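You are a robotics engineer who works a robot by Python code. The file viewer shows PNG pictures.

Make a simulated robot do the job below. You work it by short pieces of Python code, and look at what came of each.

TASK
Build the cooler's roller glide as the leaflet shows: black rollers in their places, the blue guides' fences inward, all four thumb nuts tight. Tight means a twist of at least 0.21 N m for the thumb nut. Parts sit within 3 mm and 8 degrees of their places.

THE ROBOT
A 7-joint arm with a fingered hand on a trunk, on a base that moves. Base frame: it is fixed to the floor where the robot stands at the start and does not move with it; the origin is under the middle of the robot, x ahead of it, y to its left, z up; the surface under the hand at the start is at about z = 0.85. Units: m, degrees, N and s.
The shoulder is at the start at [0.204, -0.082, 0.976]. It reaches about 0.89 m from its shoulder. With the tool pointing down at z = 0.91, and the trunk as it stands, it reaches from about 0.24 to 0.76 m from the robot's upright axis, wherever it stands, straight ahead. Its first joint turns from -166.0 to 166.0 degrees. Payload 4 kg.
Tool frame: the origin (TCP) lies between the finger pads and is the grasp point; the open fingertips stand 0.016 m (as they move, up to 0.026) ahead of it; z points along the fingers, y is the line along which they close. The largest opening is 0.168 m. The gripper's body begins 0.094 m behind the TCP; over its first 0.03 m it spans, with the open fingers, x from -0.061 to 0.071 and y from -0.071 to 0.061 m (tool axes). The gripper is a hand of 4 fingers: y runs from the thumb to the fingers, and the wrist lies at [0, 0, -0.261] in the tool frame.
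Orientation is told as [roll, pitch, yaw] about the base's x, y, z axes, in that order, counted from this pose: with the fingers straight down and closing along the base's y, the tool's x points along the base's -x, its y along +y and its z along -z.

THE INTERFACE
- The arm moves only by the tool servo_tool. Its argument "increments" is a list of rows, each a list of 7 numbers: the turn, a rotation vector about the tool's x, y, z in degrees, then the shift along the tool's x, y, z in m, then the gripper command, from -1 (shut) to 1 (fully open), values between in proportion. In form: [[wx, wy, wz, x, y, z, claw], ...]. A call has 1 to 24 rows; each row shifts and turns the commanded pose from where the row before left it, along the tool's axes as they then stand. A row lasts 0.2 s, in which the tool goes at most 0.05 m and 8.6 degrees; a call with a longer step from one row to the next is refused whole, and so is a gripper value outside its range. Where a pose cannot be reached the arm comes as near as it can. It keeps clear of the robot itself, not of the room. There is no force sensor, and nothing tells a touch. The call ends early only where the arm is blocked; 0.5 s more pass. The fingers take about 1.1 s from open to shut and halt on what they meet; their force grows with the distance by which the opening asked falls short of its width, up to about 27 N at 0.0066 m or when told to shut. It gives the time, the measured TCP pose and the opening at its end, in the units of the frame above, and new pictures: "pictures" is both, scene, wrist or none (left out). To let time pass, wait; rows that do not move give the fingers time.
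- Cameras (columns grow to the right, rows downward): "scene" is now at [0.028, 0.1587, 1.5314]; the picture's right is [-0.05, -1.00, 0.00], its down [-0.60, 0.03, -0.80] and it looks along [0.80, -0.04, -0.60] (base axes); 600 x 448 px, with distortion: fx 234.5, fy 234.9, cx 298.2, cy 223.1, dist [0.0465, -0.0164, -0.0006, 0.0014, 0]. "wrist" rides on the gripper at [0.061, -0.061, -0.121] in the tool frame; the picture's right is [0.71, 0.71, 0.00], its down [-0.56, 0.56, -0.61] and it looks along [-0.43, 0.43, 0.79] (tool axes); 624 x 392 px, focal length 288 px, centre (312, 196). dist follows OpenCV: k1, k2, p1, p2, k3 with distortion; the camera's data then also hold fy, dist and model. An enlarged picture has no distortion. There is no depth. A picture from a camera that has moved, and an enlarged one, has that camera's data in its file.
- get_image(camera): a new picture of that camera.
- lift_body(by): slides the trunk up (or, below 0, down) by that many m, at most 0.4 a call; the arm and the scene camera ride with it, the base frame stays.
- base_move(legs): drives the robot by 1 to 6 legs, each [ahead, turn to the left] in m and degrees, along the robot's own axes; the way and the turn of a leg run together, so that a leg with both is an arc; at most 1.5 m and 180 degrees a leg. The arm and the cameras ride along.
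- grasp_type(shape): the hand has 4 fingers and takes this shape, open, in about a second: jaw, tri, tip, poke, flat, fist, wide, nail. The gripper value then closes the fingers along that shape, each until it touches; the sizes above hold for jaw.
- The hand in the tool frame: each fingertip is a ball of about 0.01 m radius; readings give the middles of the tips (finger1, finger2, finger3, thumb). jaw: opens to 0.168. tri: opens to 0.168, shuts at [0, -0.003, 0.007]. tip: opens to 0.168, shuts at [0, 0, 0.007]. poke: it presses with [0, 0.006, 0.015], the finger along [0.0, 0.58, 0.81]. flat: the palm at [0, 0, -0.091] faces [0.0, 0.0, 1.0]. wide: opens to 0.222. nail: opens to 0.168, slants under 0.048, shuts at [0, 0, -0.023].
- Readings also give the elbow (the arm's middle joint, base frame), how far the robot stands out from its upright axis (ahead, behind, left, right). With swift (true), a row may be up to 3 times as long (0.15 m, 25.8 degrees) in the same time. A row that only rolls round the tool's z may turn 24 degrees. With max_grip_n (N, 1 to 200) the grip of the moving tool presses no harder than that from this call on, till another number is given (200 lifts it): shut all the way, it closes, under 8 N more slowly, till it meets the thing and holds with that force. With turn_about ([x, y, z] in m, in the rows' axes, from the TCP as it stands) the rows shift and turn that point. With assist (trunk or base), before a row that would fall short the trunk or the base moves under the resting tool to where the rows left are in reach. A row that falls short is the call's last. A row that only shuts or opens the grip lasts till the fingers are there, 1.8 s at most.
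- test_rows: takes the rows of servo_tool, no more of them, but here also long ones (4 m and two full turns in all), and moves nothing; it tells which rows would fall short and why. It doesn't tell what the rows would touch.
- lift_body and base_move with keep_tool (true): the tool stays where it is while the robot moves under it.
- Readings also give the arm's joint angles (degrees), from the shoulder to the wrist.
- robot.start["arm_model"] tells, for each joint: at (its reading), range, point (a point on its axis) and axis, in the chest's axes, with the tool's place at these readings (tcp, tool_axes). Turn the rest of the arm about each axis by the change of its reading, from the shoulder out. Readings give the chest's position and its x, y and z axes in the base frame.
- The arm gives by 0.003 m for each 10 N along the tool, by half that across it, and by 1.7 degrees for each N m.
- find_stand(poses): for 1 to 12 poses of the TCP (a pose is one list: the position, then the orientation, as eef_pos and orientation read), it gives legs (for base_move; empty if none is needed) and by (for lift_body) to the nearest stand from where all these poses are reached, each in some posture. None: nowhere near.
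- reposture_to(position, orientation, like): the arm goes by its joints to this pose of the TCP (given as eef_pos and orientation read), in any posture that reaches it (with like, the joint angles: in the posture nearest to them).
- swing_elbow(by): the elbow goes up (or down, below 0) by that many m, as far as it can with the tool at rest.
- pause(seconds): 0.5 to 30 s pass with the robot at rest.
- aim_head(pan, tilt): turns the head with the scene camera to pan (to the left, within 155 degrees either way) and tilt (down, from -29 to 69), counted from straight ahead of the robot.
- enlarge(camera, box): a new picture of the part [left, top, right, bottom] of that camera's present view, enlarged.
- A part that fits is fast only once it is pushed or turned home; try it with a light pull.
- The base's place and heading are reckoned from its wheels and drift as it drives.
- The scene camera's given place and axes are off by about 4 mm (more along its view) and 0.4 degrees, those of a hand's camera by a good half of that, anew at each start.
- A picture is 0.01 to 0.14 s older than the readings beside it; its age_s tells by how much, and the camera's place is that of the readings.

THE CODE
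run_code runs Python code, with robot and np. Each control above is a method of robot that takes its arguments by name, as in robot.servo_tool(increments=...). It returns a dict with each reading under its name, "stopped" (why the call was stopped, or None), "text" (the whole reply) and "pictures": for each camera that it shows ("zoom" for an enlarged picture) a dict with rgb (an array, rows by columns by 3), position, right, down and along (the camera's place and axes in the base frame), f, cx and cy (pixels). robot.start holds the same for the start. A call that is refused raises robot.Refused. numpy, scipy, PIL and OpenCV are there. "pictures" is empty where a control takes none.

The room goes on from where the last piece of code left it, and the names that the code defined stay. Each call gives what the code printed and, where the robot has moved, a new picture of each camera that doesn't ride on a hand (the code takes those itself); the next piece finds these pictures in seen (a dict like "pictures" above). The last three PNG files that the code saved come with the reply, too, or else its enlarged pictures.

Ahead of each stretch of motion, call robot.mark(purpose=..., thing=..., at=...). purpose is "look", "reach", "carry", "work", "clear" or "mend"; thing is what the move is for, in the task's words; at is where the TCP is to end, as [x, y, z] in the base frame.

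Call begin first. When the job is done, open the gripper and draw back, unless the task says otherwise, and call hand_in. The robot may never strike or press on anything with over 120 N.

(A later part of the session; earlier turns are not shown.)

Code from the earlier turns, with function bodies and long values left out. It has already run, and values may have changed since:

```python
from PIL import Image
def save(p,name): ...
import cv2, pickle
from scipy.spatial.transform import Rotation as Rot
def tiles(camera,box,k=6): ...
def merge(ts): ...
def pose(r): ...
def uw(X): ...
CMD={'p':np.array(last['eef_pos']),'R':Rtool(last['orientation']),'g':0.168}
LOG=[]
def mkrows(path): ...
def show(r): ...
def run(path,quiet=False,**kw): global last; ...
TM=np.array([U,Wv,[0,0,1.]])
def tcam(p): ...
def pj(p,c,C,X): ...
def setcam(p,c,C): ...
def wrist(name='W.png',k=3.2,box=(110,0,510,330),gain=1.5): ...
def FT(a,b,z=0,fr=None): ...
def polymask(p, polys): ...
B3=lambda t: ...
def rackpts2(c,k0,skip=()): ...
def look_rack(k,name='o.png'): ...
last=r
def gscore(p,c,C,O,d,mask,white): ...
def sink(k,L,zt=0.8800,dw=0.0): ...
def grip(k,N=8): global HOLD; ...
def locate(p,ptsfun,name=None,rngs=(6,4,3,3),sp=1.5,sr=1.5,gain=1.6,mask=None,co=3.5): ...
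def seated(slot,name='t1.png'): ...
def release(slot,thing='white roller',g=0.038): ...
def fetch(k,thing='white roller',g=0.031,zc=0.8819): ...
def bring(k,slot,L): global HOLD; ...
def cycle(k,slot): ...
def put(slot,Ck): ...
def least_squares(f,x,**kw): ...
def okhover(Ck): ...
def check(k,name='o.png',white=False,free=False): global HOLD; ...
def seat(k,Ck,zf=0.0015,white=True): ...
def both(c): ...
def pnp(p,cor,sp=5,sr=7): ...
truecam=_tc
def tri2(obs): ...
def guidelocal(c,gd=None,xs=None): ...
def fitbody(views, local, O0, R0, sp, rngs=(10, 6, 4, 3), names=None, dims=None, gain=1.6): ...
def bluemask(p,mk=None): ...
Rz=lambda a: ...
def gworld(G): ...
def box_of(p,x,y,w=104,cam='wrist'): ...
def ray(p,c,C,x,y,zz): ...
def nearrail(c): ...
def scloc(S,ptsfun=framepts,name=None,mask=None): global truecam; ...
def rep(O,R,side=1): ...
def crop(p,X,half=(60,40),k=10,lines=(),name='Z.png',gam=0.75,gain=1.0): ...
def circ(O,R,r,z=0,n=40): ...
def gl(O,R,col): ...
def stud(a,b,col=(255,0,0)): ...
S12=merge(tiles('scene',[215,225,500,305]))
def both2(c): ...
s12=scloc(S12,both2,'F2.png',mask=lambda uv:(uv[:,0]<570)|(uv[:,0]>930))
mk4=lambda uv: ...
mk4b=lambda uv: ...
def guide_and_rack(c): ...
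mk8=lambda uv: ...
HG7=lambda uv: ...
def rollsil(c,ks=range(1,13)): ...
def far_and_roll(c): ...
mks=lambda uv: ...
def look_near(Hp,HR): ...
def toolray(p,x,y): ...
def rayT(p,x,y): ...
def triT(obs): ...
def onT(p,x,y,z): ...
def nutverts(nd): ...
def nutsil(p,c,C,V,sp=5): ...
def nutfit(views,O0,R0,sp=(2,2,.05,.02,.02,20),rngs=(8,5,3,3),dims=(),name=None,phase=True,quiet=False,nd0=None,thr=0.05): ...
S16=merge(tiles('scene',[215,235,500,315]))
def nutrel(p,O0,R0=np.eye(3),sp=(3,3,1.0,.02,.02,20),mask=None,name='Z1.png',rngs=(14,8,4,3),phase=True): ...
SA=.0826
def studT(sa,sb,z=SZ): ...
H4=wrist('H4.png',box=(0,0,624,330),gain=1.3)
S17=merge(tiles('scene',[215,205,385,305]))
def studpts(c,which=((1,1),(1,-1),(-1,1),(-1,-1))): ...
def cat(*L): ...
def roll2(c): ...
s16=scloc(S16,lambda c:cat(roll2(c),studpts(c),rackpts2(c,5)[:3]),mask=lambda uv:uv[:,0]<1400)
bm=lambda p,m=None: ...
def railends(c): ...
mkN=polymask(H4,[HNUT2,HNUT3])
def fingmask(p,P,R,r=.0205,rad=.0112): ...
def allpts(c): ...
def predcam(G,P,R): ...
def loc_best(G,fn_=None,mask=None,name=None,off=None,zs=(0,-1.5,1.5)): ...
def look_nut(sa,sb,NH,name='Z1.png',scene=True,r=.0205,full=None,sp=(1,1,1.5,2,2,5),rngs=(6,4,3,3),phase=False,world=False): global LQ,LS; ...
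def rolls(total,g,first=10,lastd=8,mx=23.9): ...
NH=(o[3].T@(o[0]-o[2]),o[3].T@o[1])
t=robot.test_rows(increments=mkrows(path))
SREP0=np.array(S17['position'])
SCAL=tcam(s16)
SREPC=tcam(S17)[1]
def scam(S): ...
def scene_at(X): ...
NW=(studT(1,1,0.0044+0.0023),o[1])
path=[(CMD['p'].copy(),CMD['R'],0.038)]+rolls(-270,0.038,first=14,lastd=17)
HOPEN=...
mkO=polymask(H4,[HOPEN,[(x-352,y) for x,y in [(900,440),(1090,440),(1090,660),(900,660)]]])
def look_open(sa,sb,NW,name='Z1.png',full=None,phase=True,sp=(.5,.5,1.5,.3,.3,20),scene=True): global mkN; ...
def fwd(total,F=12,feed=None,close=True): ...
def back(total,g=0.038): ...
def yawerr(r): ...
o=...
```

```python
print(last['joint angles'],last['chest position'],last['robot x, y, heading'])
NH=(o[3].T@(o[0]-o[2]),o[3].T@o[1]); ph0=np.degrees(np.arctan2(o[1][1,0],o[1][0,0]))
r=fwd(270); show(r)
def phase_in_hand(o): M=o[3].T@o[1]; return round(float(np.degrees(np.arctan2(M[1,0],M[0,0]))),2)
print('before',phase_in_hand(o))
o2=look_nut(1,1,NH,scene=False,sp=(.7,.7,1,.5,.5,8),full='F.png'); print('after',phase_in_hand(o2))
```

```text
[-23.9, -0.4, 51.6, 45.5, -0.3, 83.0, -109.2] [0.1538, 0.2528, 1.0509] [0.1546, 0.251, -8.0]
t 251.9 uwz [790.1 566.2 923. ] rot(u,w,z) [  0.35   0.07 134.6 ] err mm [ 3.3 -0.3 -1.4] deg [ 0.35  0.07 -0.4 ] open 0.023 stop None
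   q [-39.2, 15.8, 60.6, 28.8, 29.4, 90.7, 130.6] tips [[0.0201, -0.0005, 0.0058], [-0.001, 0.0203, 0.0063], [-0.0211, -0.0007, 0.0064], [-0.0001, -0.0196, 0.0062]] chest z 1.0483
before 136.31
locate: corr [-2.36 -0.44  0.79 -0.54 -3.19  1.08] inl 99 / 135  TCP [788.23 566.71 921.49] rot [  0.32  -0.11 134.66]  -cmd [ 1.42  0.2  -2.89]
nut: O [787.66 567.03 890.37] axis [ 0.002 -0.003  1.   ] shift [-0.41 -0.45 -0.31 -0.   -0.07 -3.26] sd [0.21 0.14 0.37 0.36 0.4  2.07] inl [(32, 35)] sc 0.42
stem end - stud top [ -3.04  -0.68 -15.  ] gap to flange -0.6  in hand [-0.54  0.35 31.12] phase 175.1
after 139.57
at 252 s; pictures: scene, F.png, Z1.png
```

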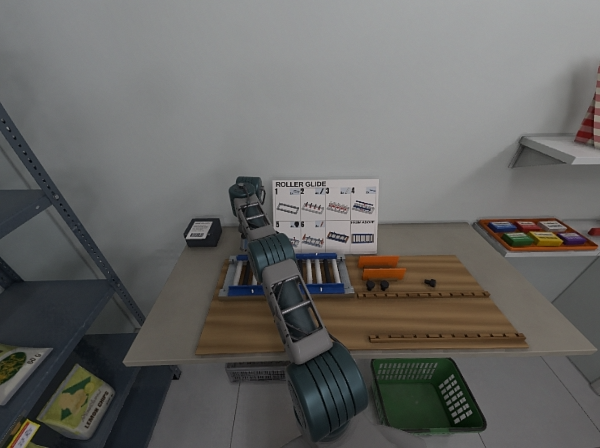

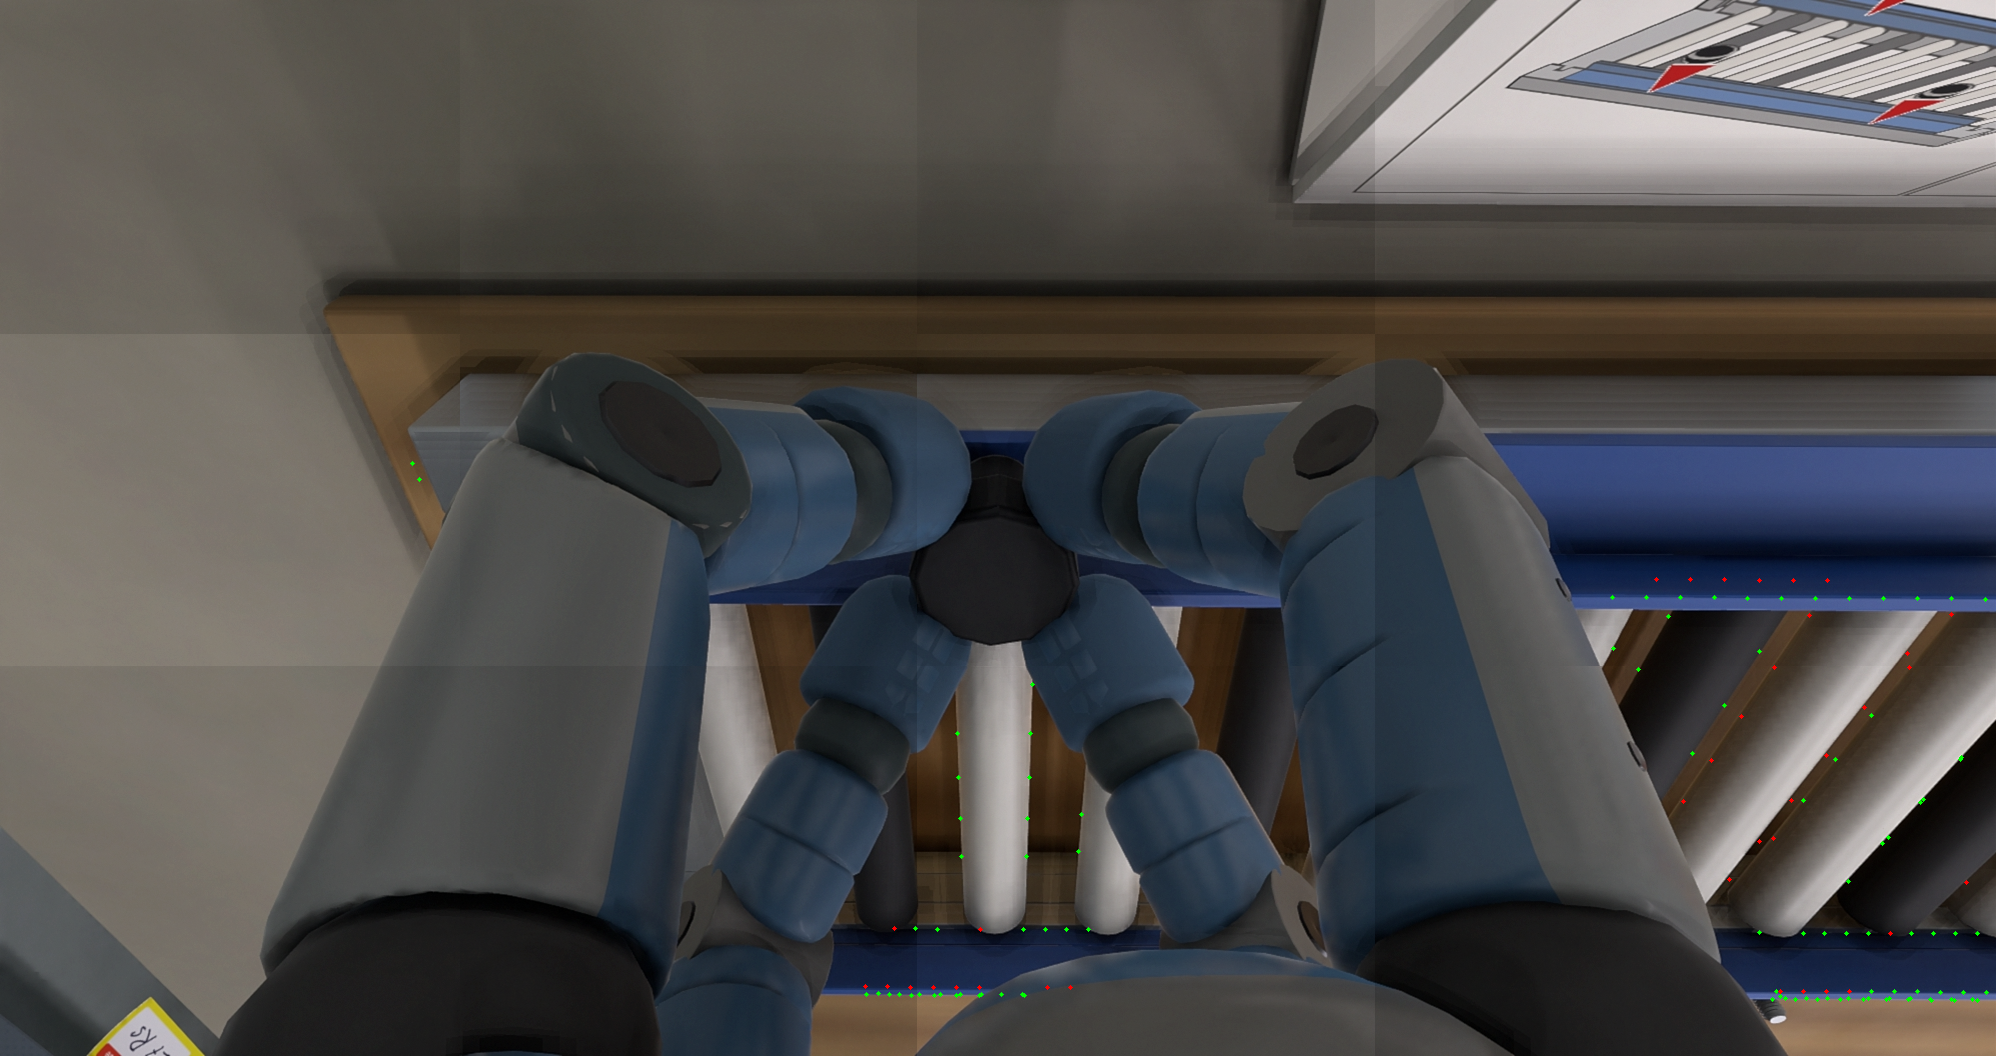

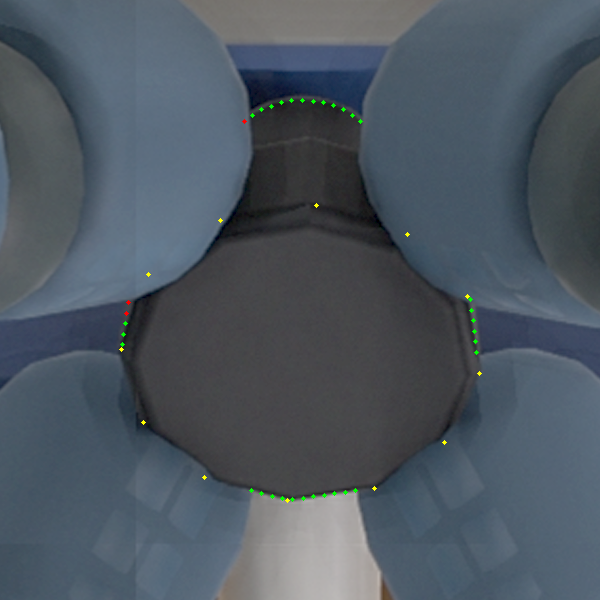

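```python
r=back(270)
o=look_open(1,1,(o[0]-[0,0,.00075],o[1]@Rz(-270))); print('before',phase_in_hand(o))
NH=(o[3].T@(o[0]-o[2]),o[3].T@o[1])
r=fwd(90); show(r)
o2=look_nut(1,1,NH,scene=True,sp=(.7,.7,1,.5,.5,8),full='F.png',phase=True); print('after',phase_in_hand(o2))
```

```text
locate: corr [-1.88 -1.07  0.27  0.35  0.06  0.76] inl 17 / 28  TCP [788.25 566.28 924.28] rot [ 0.23 -0.35 45.24]  -cmd [ 1.44 -0.23 -0.1 ]
nut: O [790.42 568.19 891.73] axis [ 0.006 -0.005  1.   ] shift [  0.09   0.54   0.57  -0.05   0.   -14.97] sd [0.3  0.38 0.58 0.29 0.3  3.65] inl [(8, 10), (4, 8)] sc 1.45
stem end - stud top [ -0.29   0.48 -13.64] gap to flange 0.76  in hand [-2.65 -0.15 32.57] phase 163.8
before 61.46
t 257.7 uwz [791.5 574.4 924.6] rot(u,w,z) [  0.15  -0.71 -44.2 ] err mm [4.7 7.9 0.5] deg [ 0.15 -0.71  0.8 ] open 0.0243 stop None
   q [-37.3, 16.3, 54.2, 41.0, 1.1, 84.0, -24.7] tips [[0.0036, 0.0001, 0.0043], [-0.0004, 0.0172, 0.008], [-0.0356, -0.0003, 0.0076], [0.0001, -0.0159, 0.0019]] chest z 1.0528
locate: corr [ 0.74  1.6  -0.88  0.28  0.24 -0.49] inl 19 / 35  TCP [790.92 568.91 922.83] rot [  0.17  -0.69 -44.23]  -cmd [ 4.11  2.39 -1.3 ]
nut: O [792.67 566.77 889.73] axis [-0.013 -0.016  1.   ] shift [-0.45 -0.28 -0.55  0.09 -0.04  1.91] sd [0.43 0.25 0.79 0.45 0.5  3.9 ] inl [(12, 13), (0, 0)] sc 0.81
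stem end - stud top [  1.96  -0.94 -15.65] gap to flange -1.25  in hand [-2.52 -0.66 33.12] phase 76.2
after 59.54
at 262 s; pictures: scene, F.png, Z1.png
```

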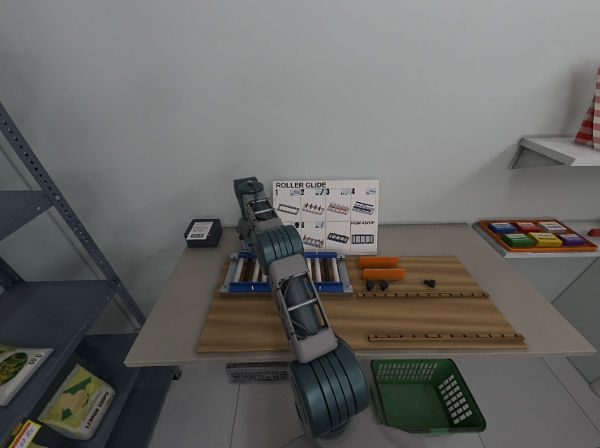

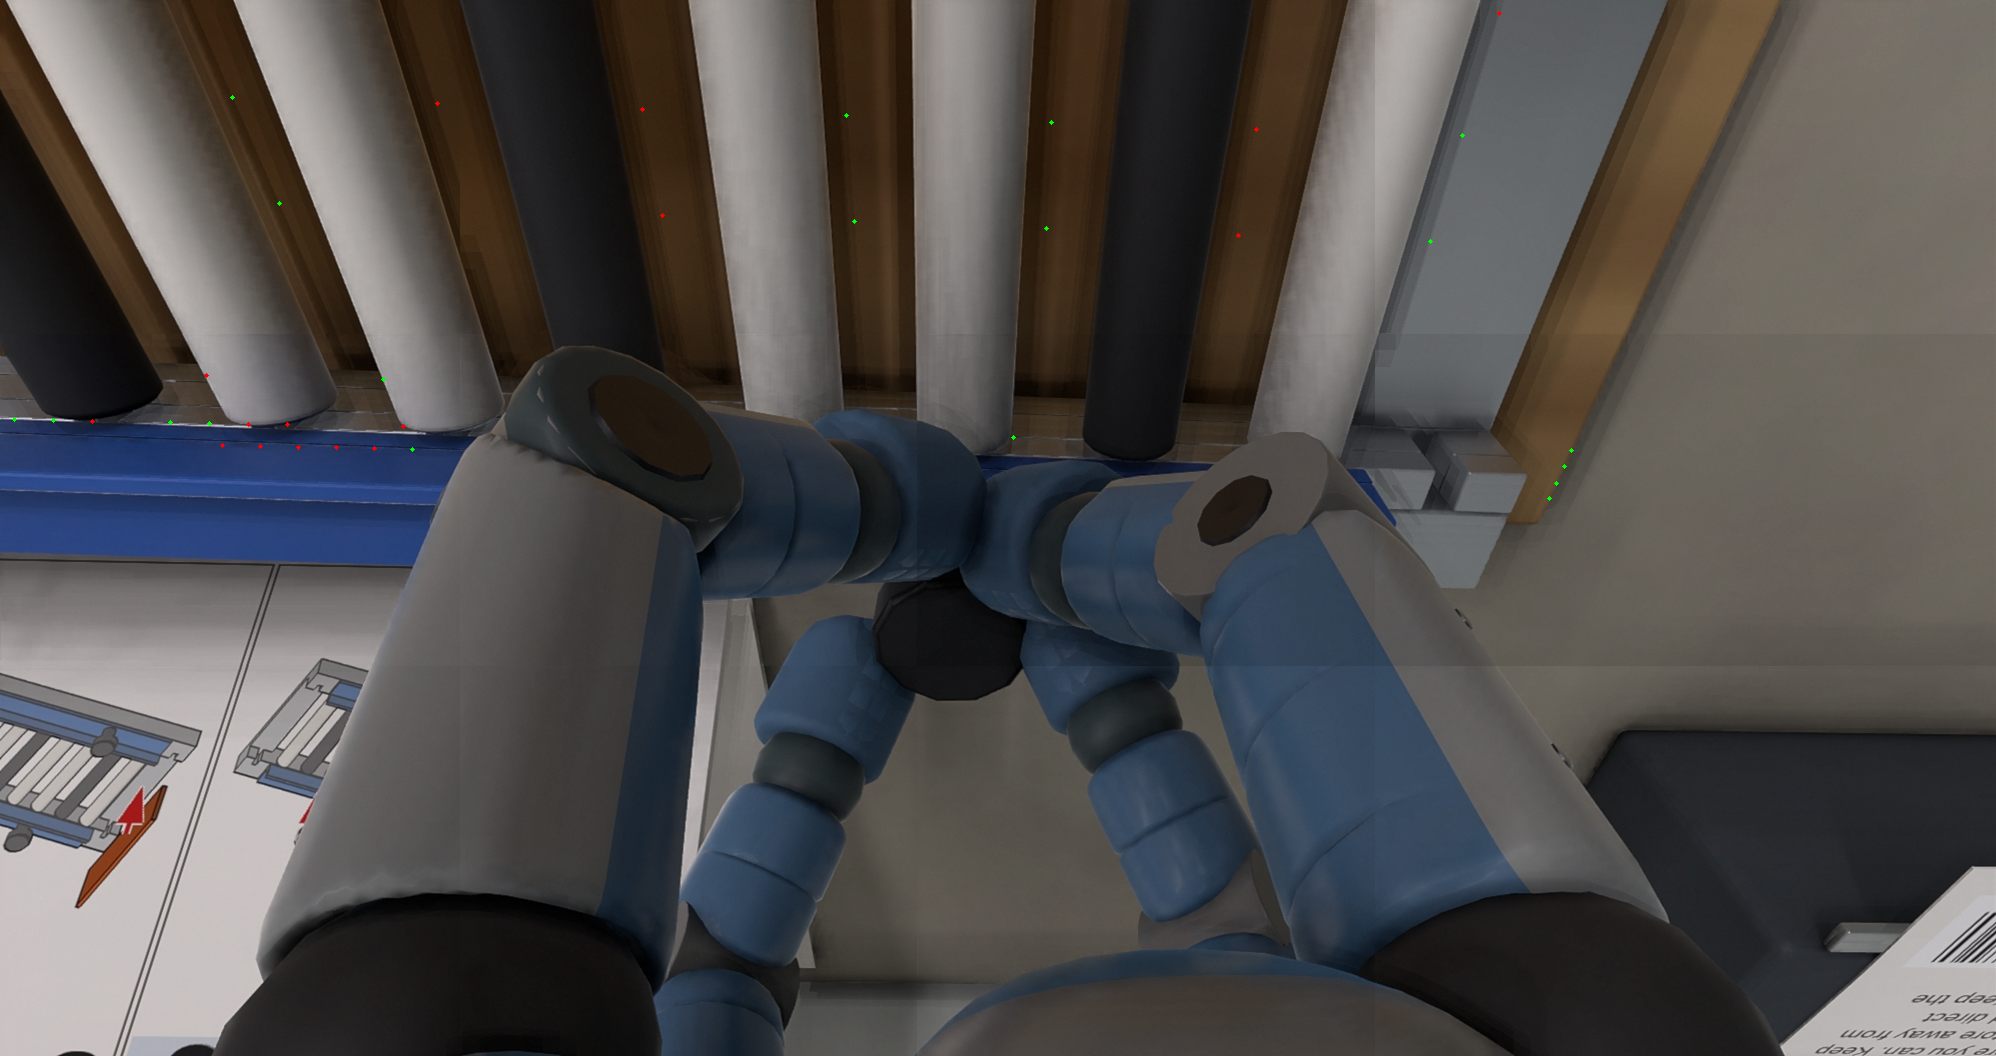

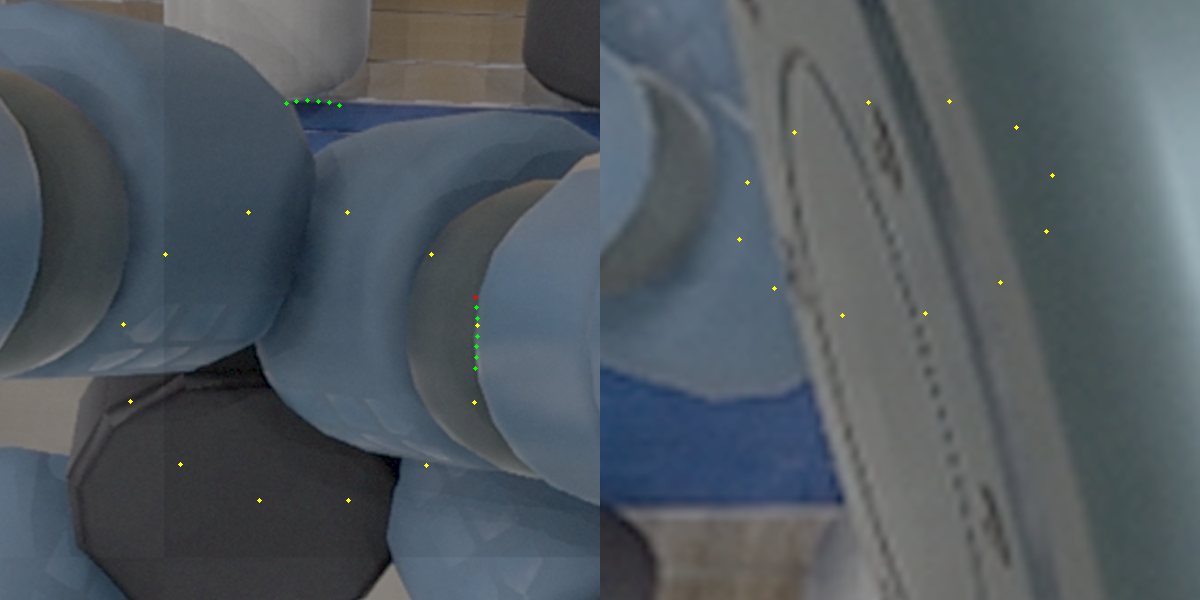

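```python
print(last['text'])
for c_,r_ in LOG[-6:]: print(r_['time_s'],np.round(uw(c_['p'])*1000,1),np.round(uw(np.array(r_['eef_pos']))*1000,1),r_['orientation'],r_['opening'],r_['joint angles'],r_['fingertips'],r_['stopped'],r_['chest position'],r_['robot x, y, heading'])
S18=merge(tiles('scene',[205,205,500,315])); save(S18,'S18.png'); s18=scam(S18)
def outline(p,name,fr=None):
    c,C=tcam(p); im=np.clip(p['rgb']*1.4,0,255).astype(np.uint8).copy()
    L=[[FT(sa*.0924,sb*.2221,0,fr) for sa,sb in ((1,1),(1,-1),(-1,-1),(-1,1),(1,1))]]+[[FT(sa*SA,sb*.1121,z_,fr) for z_ in (0.004,.019)] for sa in (1,-1) for sb in (1,-1)]
    for l in L: cv2.polylines(im,[np.round(pj(p,c,C,np.array(l))*16).astype(np.int32)],False,(255,0,0),1,cv2.LINE_AA,4)
    P=rackpts2(c,5)[0]
    for q in pj(p,c,C,P): cv2.circle(im,tuple(np.round(q).astype(int)),1,(0,255,0),-1)
    Image.fromarray(im).save(name)
outline(s18,'S18.png')
```

```text
time_s: 257.7
eef_pos: [0.8716, 0.4435, 0.9246]
orientation: [0.6, -0.4, -53.2]
opening: 0.0243
shape: jaw
fingertips: [[0.0036, 0.0001, 0.0043], [-0.0004, 0.0172, 0.008], [-0.0356, -0.0003, 0.0076], [0.0001, -0.0159, 0.0019]]
joint angles: [-37.3, 16.3, 54.2, 41.0, 1.1, 84.0, -24.7]
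elbow: [0.5858, 0.374, 1.176]
joints allow a turn about the tool's z of: [220.0, -190.0]
trunk travel left (down, up): [-0.535, 0.055]
robot x, y, heading: [0.1546, 0.251, -8.0]
stands out: [0.747, 0.258, 0.347, 0.267]
chest position: [0.1548, 0.2523, 1.0528]
chest axes: [[0.9908, -0.135, -0.0005], [0.135, 0.9908, -0.0012], [0.0007, 0.0011, 1.0]]
head pan, tilt: [-2.8, 36.7]
239.8 [786.8 566.5 925.9] [788.5 568.4 926. ] [0.1, 0.1, 36.3] 0.038 [-25.0, 1.1, 51.9, 44.9, -0.9, 83.4, -109.2] [[0.0285, 0.0004, 0.0072], [0.0, 0.0278, 0.0059], [-0.0282, -0.0002, 0.0057], [0.0007, -0.0282, 0.0066]] None [0.1542, 0.2499, 1.0513] [0.1546, 0.251, -8.0]
244.0 [786.8 566.5 925.1] [788. 567. 925.] [0.0, 0.1, 125.4] 0.0221 [-40.5, 17.7, 59.4, 30.7, 24.5, 89.7, 134.9] [[0.0198, -0.0004, 0.0065], [0.0003, 0.0196, 0.0058], [-0.0195, -0.001, 0.0063], [0.0003, -0.0206, 0.0075]] None [0.1539, 0.2508, 1.0471] [0.1546, 0.251, -8.0]
247.8 [786.8 566.5 925.1] [787.8 567.6 924.3] [0.2, 0.3, 36.0] 0.0393 [-23.9, -0.4, 51.6, 45.5, -0.3, 83.0, -109.2] [[0.0289, 0.0004, 0.0064], [-0.0002, 0.0279, 0.0056], [-0.0286, 0.0001, 0.0051], [-0.0007, -0.029, 0.0074]] None [0.1538, 0.2528, 1.0509] [0.1546, 0.251, -8.0]
251.9 [786.8 566.5 924.4] [790.1 566.2 923. ] [-0.2, -0.3, 125.6] 0.023 [-39.2, 15.8, 60.6, 28.8, 29.4, 90.7, 130.6] [[0.0201, -0.0005, 0.0058], [-0.001, 0.0203, 0.0063], [-0.0211, -0.0007, 0.0064], [-0.0001, -0.0196, 0.0062]] None [0.1542, 0.2507, 1.0483] [0.1546, 0.251, -8.0]
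255.6 [786.8 566.5 924.4] [789.3 566.3 923.5] [-0.1, -0.4, 36.2] 0.0376 [-27.9, 5.0, 51.1, 46.6, -1.0, 82.0, -110.1] [[0.0277, 0.0006, 0.0057], [0.0004, 0.028, 0.0067], [-0.0291, -0.0002, 0.0061], [0.0004, -0.0301, 0.0072]] None [0.1545, 0.2514, 1.0509] [0.1546, 0.251, -8.0]
257.7 [786.8 566.5 924.1] [791.5 574.4 924.6] [0.6, -0.4, -53.2] 0.0243 [-37.3, 16.3, 54.2, 41.0, 1.1, 84.0, -24.7] [[0.0036, 0.0001, 0.0043], [-0.0004, 0.0172, 0.008], [-0.0356, -0.0003, 0.0076], [0.0001, -0.0159, 0.0019]] None [0.1548, 0.2523, 1.0528] [0.1546, 0.251, -8.0]
at 265 s; pictures: S18.png
```

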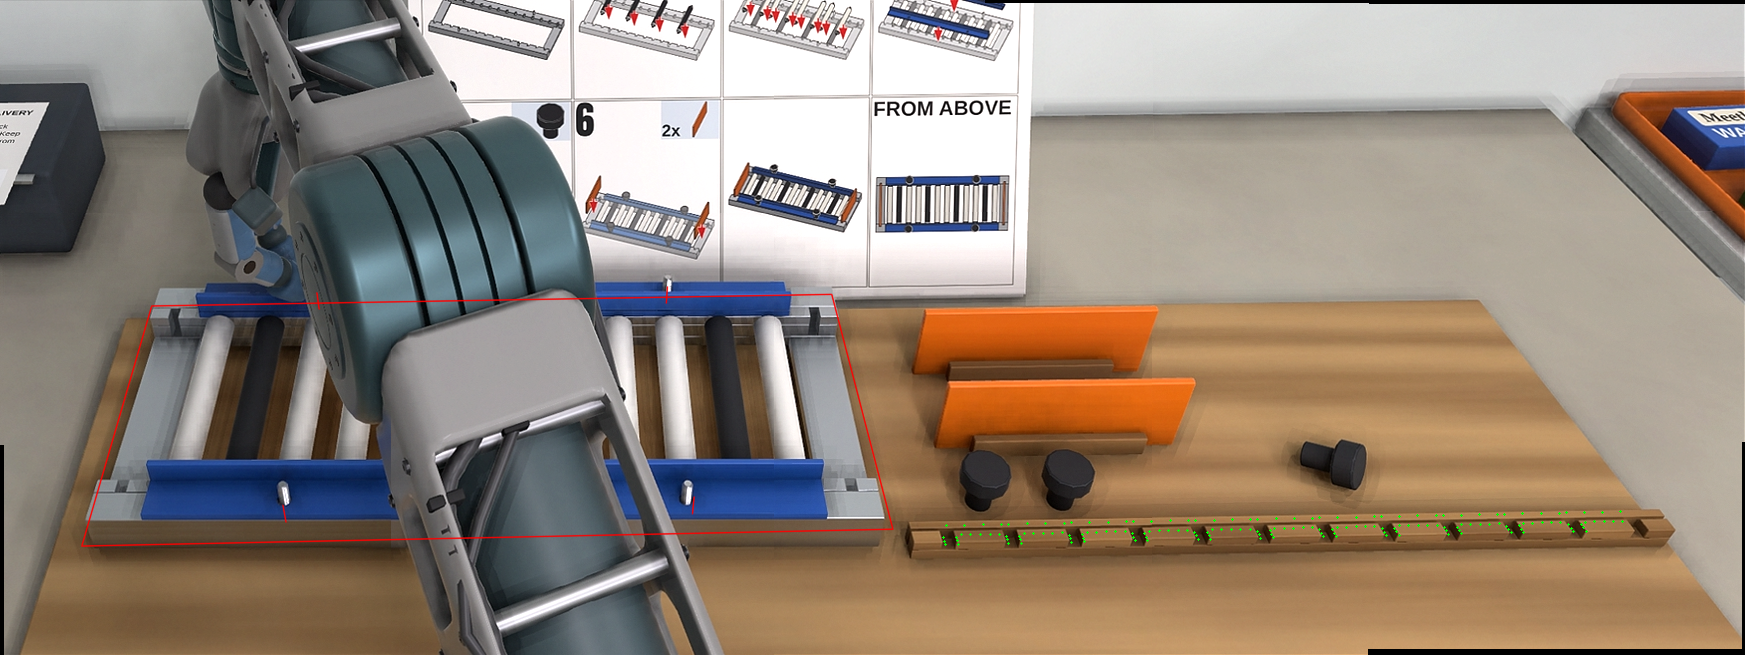

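```python
r=robot.pause(seconds=0.5); last=r; show(r); print(r['chest position'],r['chest axes'])
S19=merge(tiles('scene',[205,205,500,315]))
def scloc2(S,ptsfun,name=None,mask=None,rngs=(6,4,3,2.5)):
    global truecam
    tc=truecam; truecam=tcam
    try: q,_,_=locate(scam(S),ptsfun,name,rngs=rngs,sp=1,sr=1.5,mask=mask,co=0,gain=1.5)
    finally: truecam=tc
    return q
s19=scloc2(S19,lambda c:rackpts2(c,5),'F.png')
print(np.round(tcam(scam(S19))[0]*1000,1),np.round(tcam(s16)[0]*1000,1))
W_=wrist('W.png',box=(0,0,624,392),gain=1.3)
```

```text
t 268.0 uwz [791.1 574.  924.6] rot(u,w,z) [  0.15  -0.71 -44.3 ] err mm [4.3 7.5 0.5] deg [ 0.15 -0.71  0.7 ] open 0.0243 stop None
   q [-37.5, 16.5, 54.0, 41.5, 1.1, 83.8, -24.7] tips [[0.0036, 0.0001, 0.0043], [-0.0004, 0.0172, 0.008], [-0.0356, -0.0003, 0.0076], [0.0001, -0.0159, 0.0019]] chest z 1.0528
[0.1548, 0.2524, 1.0528] [[0.9907, -0.1358, -0.0006], [0.1358, 0.9907, -0.0013], [0.0008, 0.0012, 1.0]]
locate: corr [-0.74 -0.8  -0.98 -2.22  2.17  2.34] inl 165 / 165  TCP [ 256.68  431.22 1450.46] rot [-130.36  -87.88    4.82]  -cmd [-530.13 -135.29  526.34]
[ 134.3  435.5 1534.3] [ 133.6  434.  1539.1]
at 275 s; pictures: scene, F.png, W.png
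```

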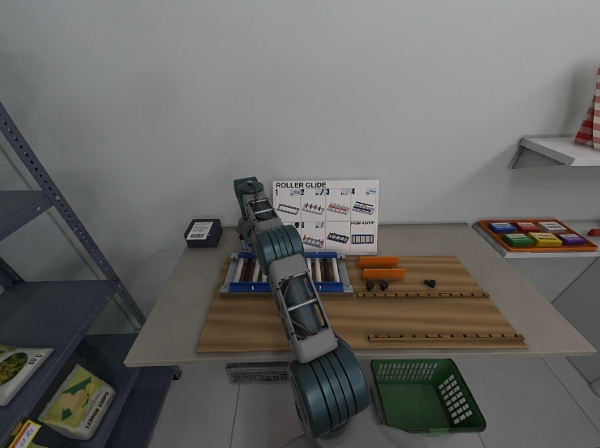

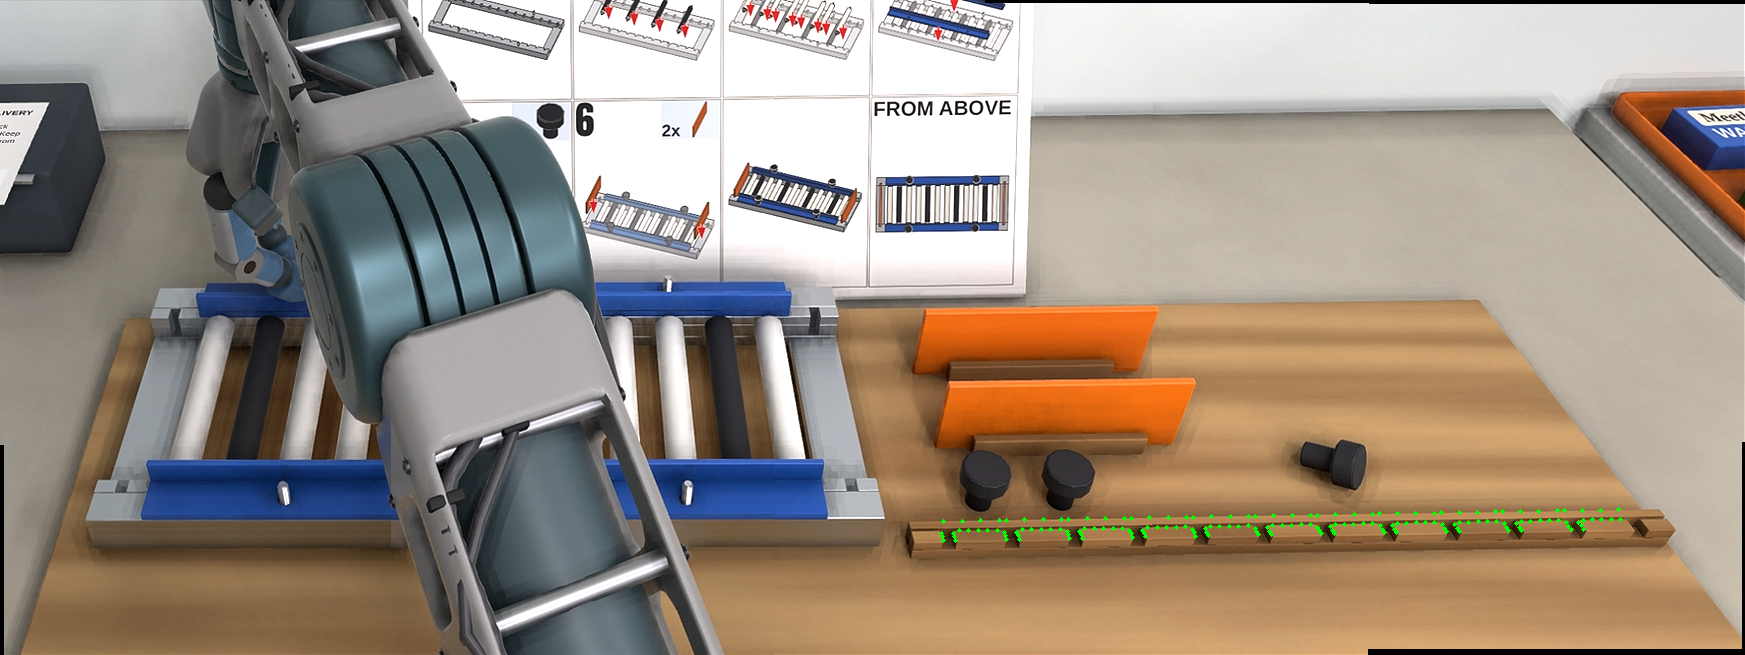

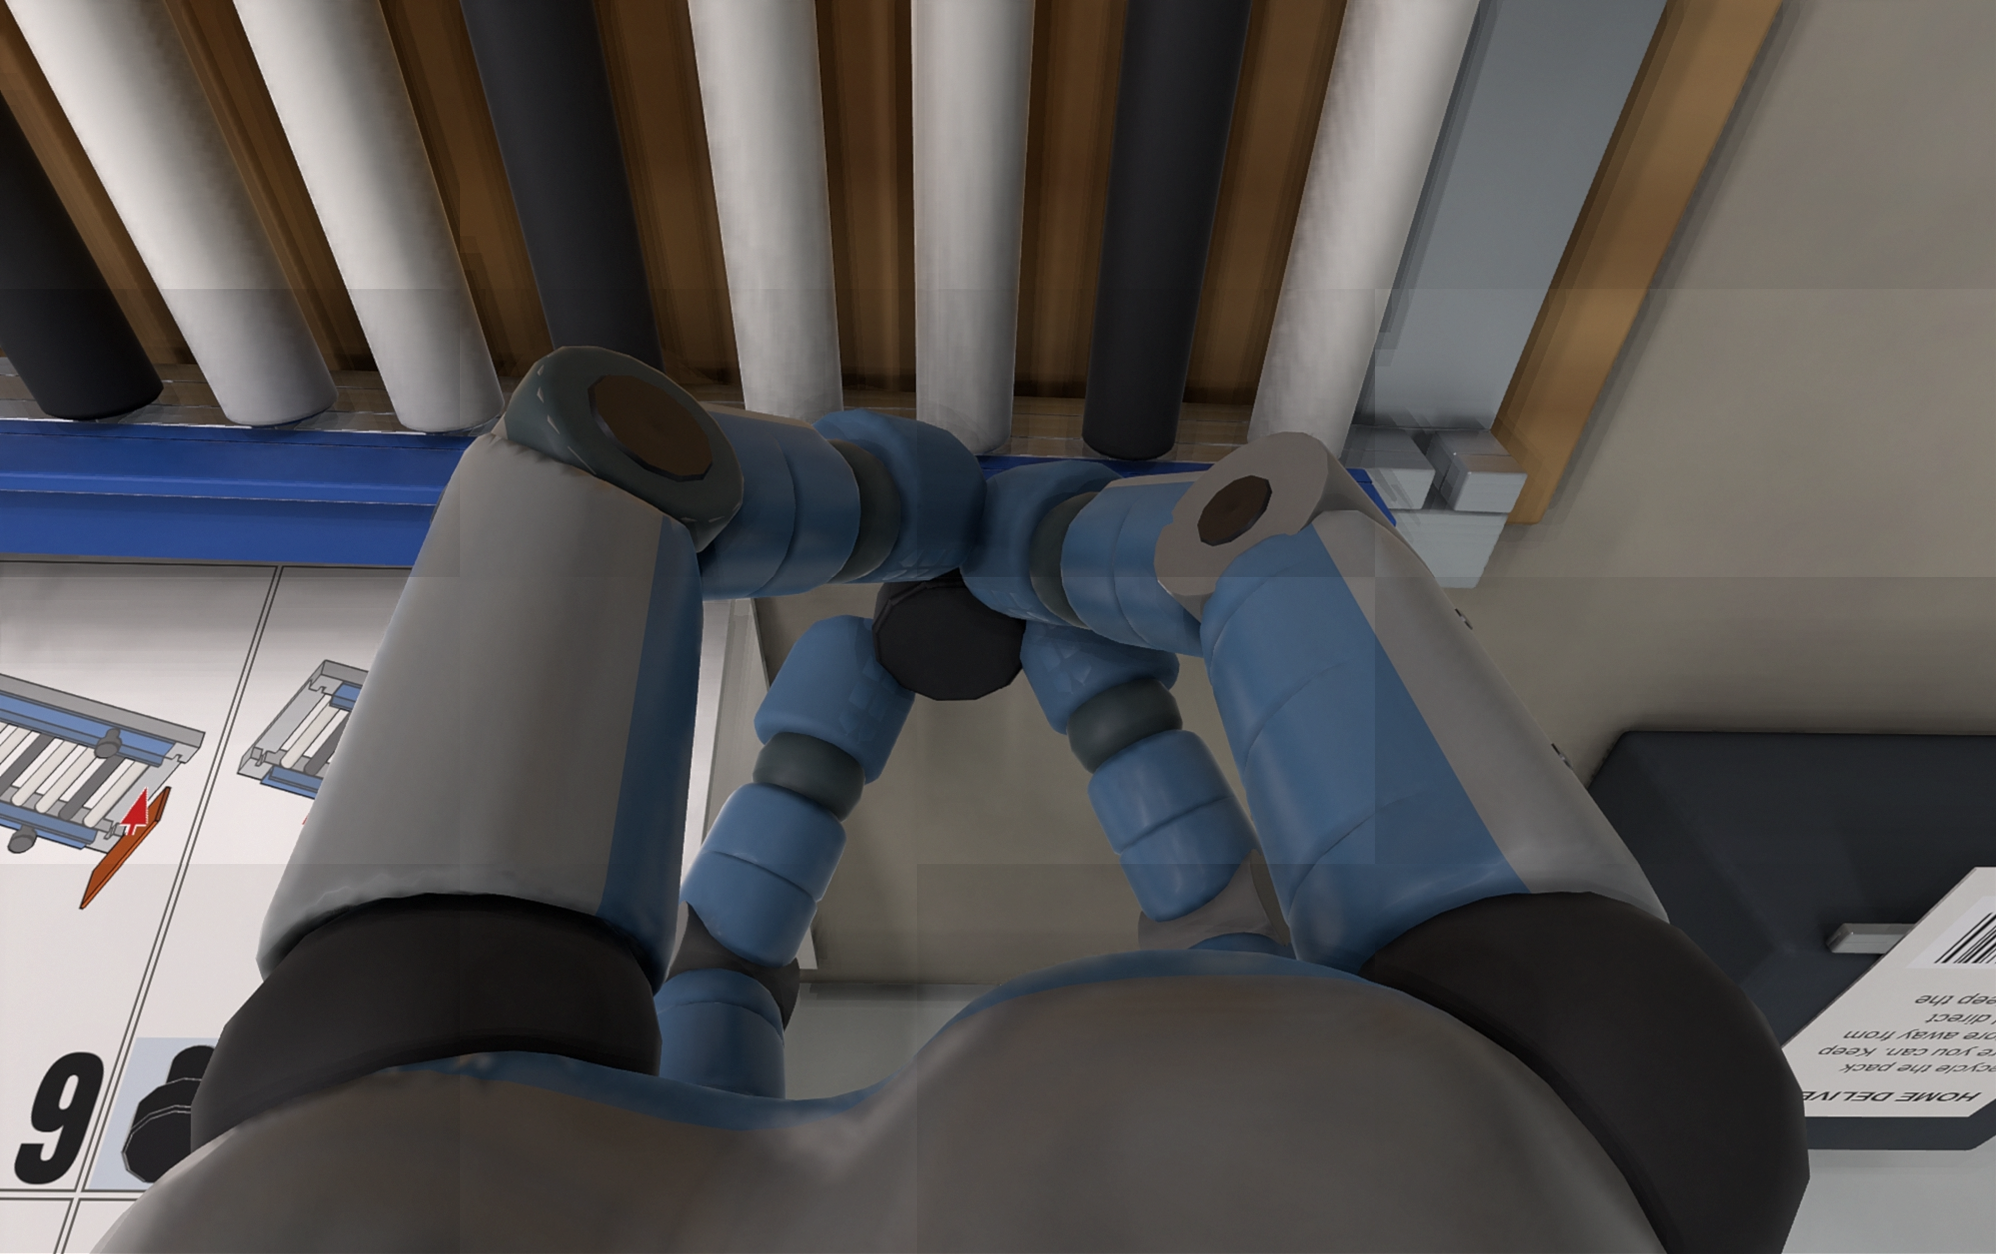

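```python
robot.mark(purpose='mend',thing='thumb nut',at=[float(x) for x in CMD['p']+B3(np.array([.003,.006,.006]))])
p1=CMD['p']+B3(np.array([.003,.006,.002])); p2=p1+[0,0,.004]; R2=CMD['R']
r=run([((CMD['p']+p1)/2,R2,0.0),(p1,R2,0.0),(p2,R2,0.064),(p2,R2,0.064),(p2,R2,0.064)],max_grip_n=12)
print(r['chest position'],r['chest axes'])
S20=merge(tiles('scene',[205,205,500,315]))
s20=scloc2(S20,lambda c:rackpts2(c,5)); outline(s20,'S20.png')
W20=wrist('W.png',box=(0,0,624,392),gain=1.3)
```

```text
t 276.3 uwz [791.3 575.3 930.3] rot(u,w,z) [ -0.21  -0.07 -45.  ] err mm [1.5 2.8 0.2] deg [-0.21 -0.07 -0.  ] open 0.0635 stop None
   q [-34.9, 12.6, 56.3, 36.3, 4.2, 87.3, -25.6] tips [[0.042, 0.0006, 0.0078], [0.0003, 0.0417, 0.0071], [-0.0423, 0.0003, 0.0064], [0.0003, -0.0407, 0.0064]] chest z 1.0514
[0.1537, 0.2525, 1.0514] [[0.9907, -0.1362, -0.0001], [0.1362, 0.9907, -0.0003], [0.0001, 0.0002, 1.0]]
locate: corr [-0.74 -0.72 -0.98 -2.06  2.17  2.27] inl 165 / 165  TCP [ 256.16  429.83 1450.71] rot [-130.35  -87.84    4.76]  -cmd [-533.65 -142.68  520.58]
at 276 s; pictures: scene, S20.png, W.png
```

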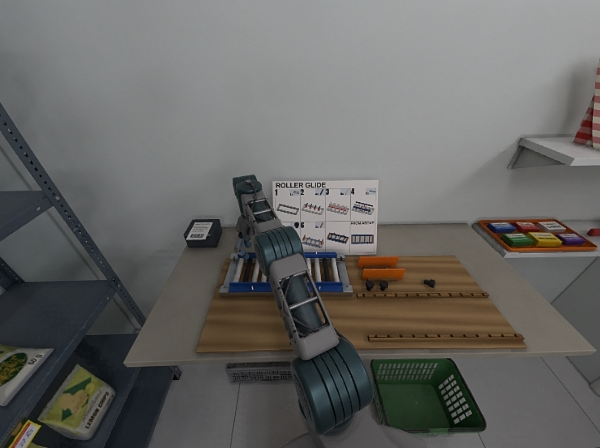

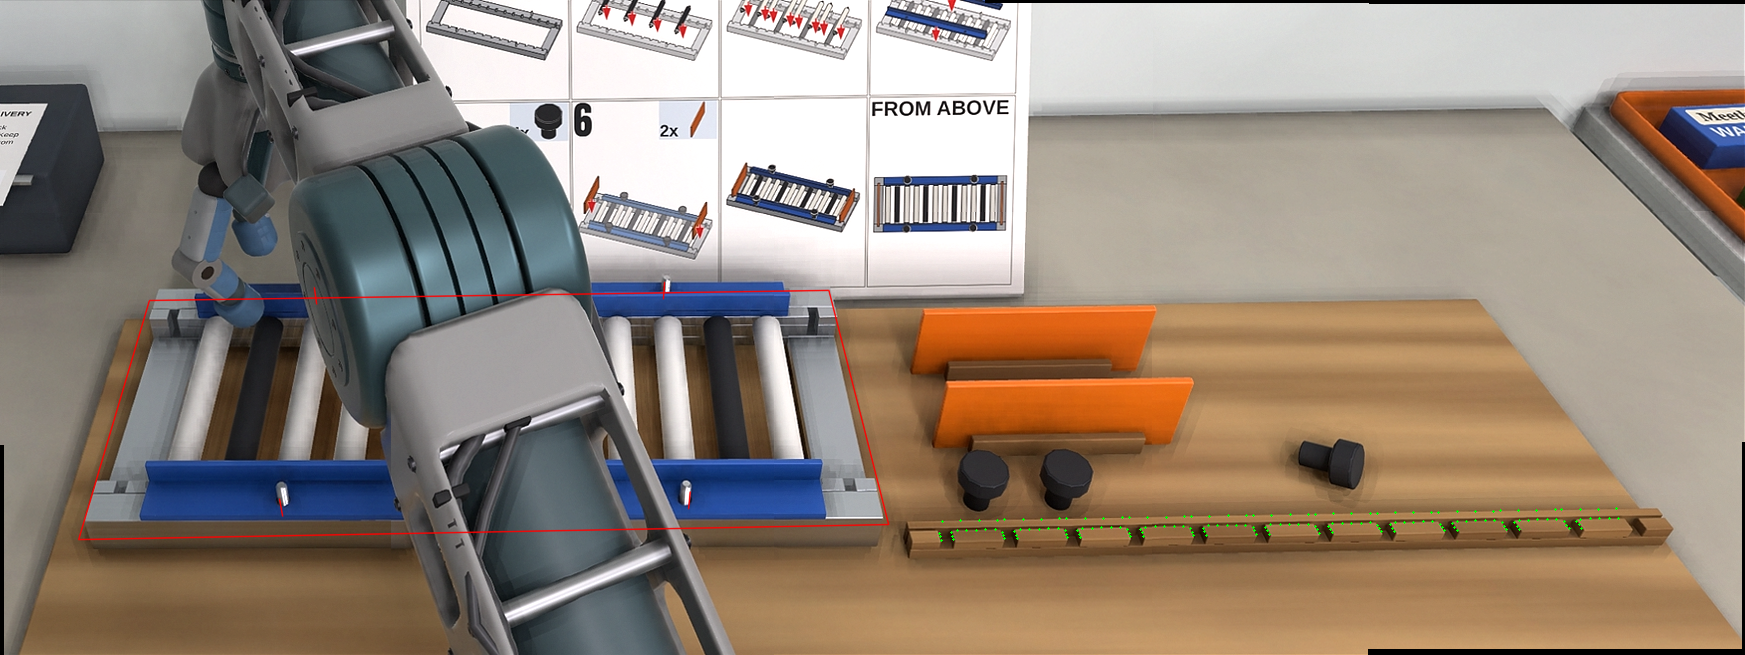

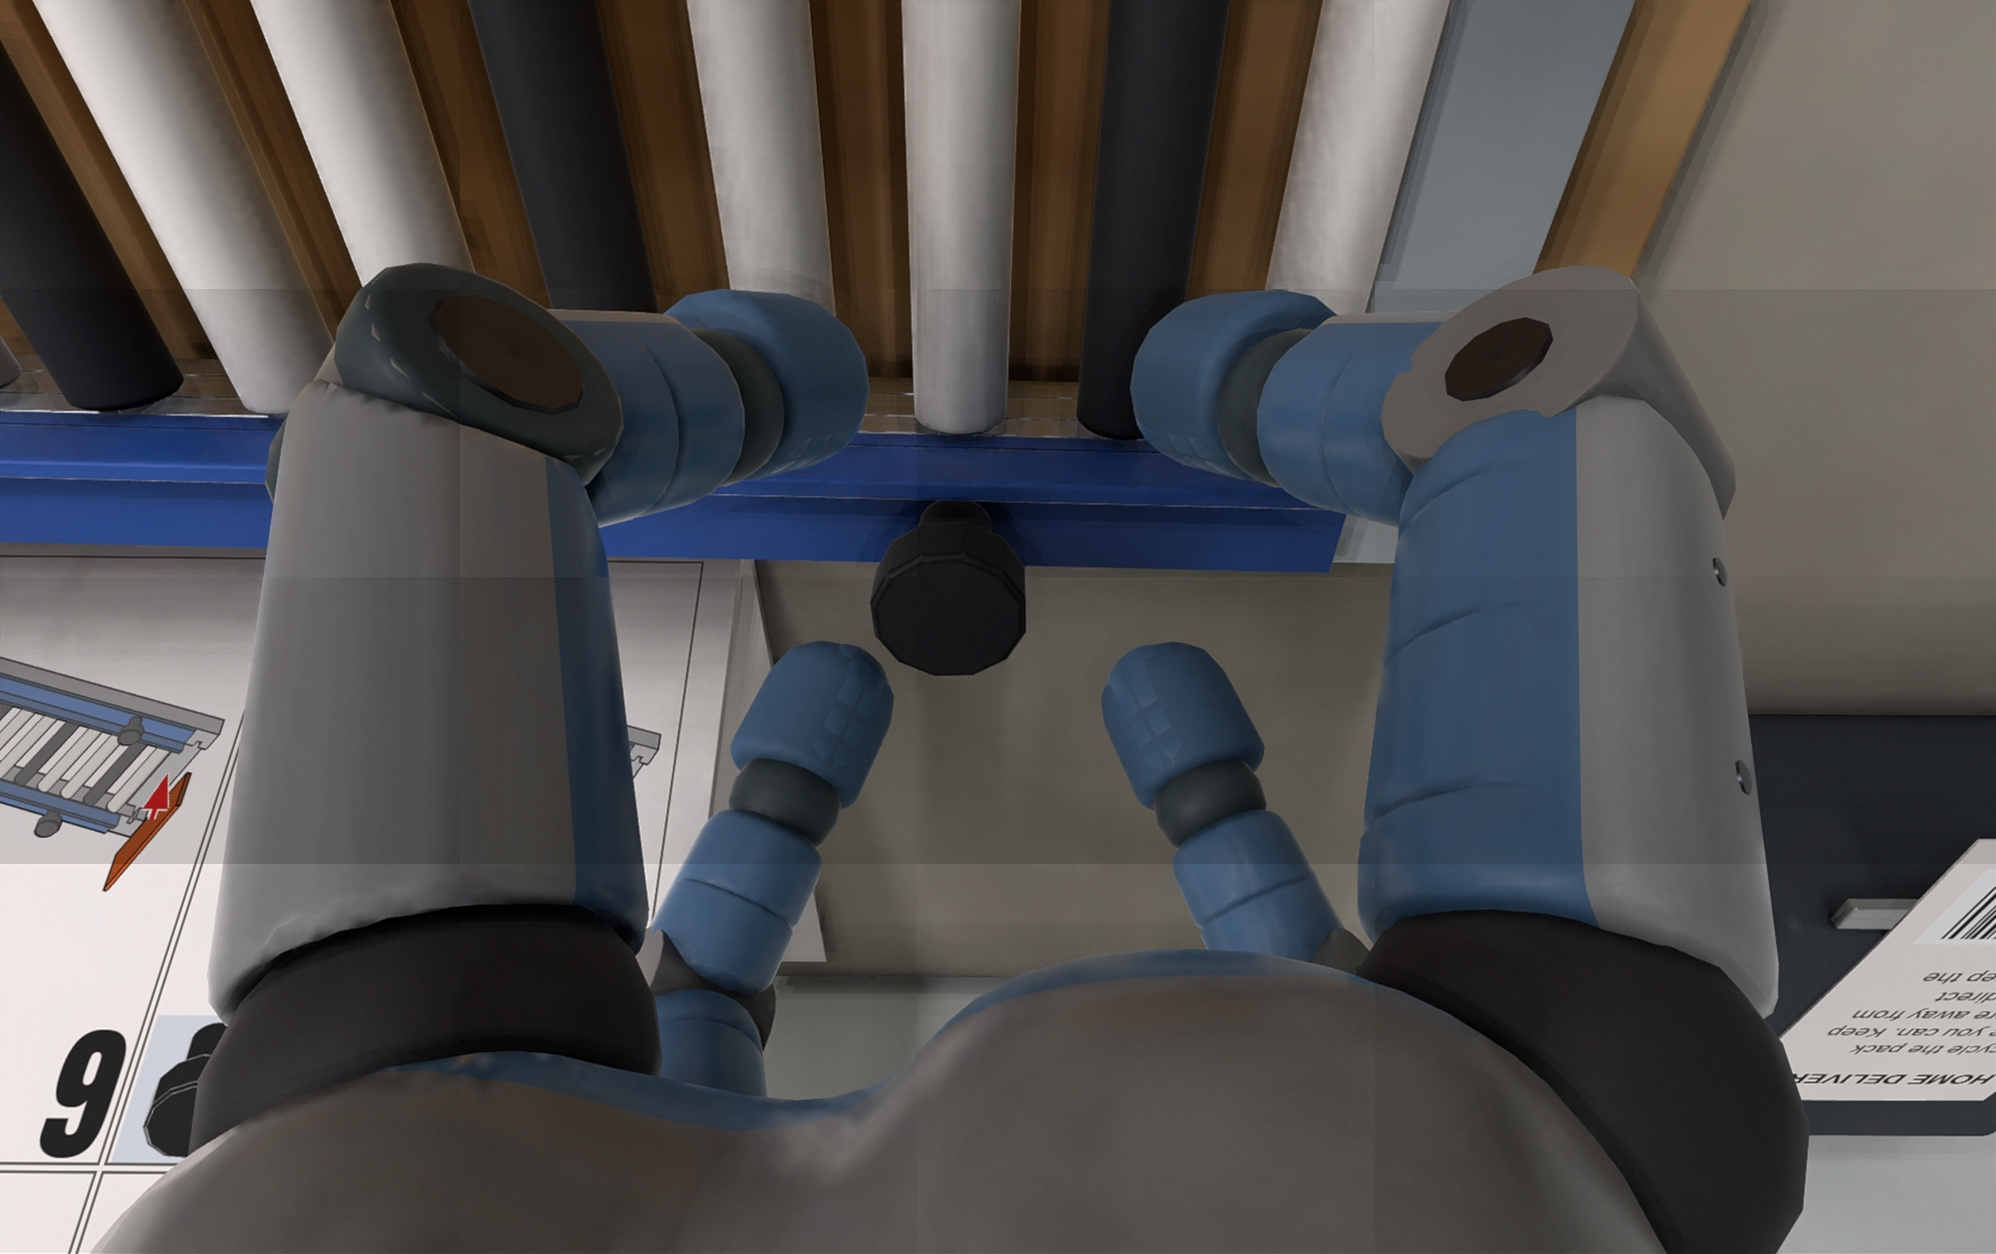

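```python
def leafX(p,x,y):
    c,d=rayT(p,x,y); n=np.array([np.cos(np.radians(29)),-0.06*np.cos(np.radians(29)),-np.sin(np.radians(29))]); X0=np.array([.857,.4768,.8967])
    return c+d*((X0-c)@n)/(d@n)
def gray(p): return cv2.GaussianBlur(np.sqrt(p['rgb'].astype(np.float32).mean(-1)),(0,0),0.8)
def match(ref,new,X,hw=16,sr=14):
    a=pj(ref,*tcam(ref),X); b=pj(new,*tcam(new),X); A,B=ref.setdefault('gr',gray(ref)),new.setdefault('gr',gray(new))
    if min(b)<hw+sr or b[0]>B.shape[1]-hw-sr or b[1]>B.shape[0]-hw-sr: return None,0
    T=cv2.getRectSubPix(A,(2*hw+1,2*hw+1),tuple(map(float,a))); I=cv2.getRectSubPix(B,(2*(hw+sr)+1,2*(hw+sr)+1),tuple(map(float,b)))
    m=cv2.matchTemplate(I,T,cv2.TM_CCOEFF_NORMED); _,v,_,(i,j)=cv2.minMaxLoc(m)
    if not(0<i<2*sr and 0<j<2*sr): return None,0
    sub=lambda l,c_,r_:0.5*(l-r_)/(l-2*c_+r_)
    return b+[i-sr+sub(*m[j,i-1:i+2]),j-sr+sub(*m[j-1:j+2,i])],v
n20=scam(S20)
tests={'box':onT(s12,20,130,.852),'box2':onT(s12,40,25,.90),'leafR':leafX(s12,950,172),'leafpic':leafX(s12,935,100),'tray':onT(s12,1650,40,.88),'boardFR':onT(s12,1420,187,.86),'boardFL':onT(s12,62,214,.86),'rackR':onT(s12,1605,412,.8745),'rackM':onT(s12,1140,423,.8745),'plate':onT(s12,1134,269,.915),'plate2':onT(s12,1094,193,.915),'nut2':onT(s12,1010,355,.89),'nut3':onT(s12,1290,350,.88)}
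for k,X in tests.items():
    q,v=match(s12,n20,X)
    print(k,None if q is None else np.round(q-pj(n20,*tcam(n20),X),2),round(v,2))
print(np.round(S17['along'],4),np.round(S16['along'],4),np.round(S12['along'],4),np.round(S20['along'],4))
print(np.round(S17['position'],4),np.round(S16['position'],4),np.round(S12['position'],4),np.round(S20['position'],4))
```

```text
box [0.82 1.04] 1.0
box2 [0.72 2.3 ] 1.0
leafR [0.25 0.62] 0.99
leafpic [0.21 0.93] 0.99
tray [0.77 0.93] 0.99
boardFR None 0
boardFL [ 4.45 -5.51] 0.99
rackR [-1.68 -1.27] 0.99
rackM [-2.13 -3.51] 0.99
plate [-1.1  -2.38] 0.95
plate2 [  4.69 -12.02] 0.74
nut2 [-1.66 -3.86] 0.97
nut3 [-1.33 -2.19] 0.99
[ 0.7881 -0.1485 -0.5973] [ 0.7881 -0.1482 -0.5974] [ 0.7881 -0.1485 -0.5974] [ 0.7881 -0.1487 -0.5974]
[0.2031 0.405  1.5318] [0.2031 0.4042 1.5318] [0.2031 0.4046 1.5317] [0.2032 0.405  1.5272]
at 276 s; pictures: none, as the robot has not moved
```

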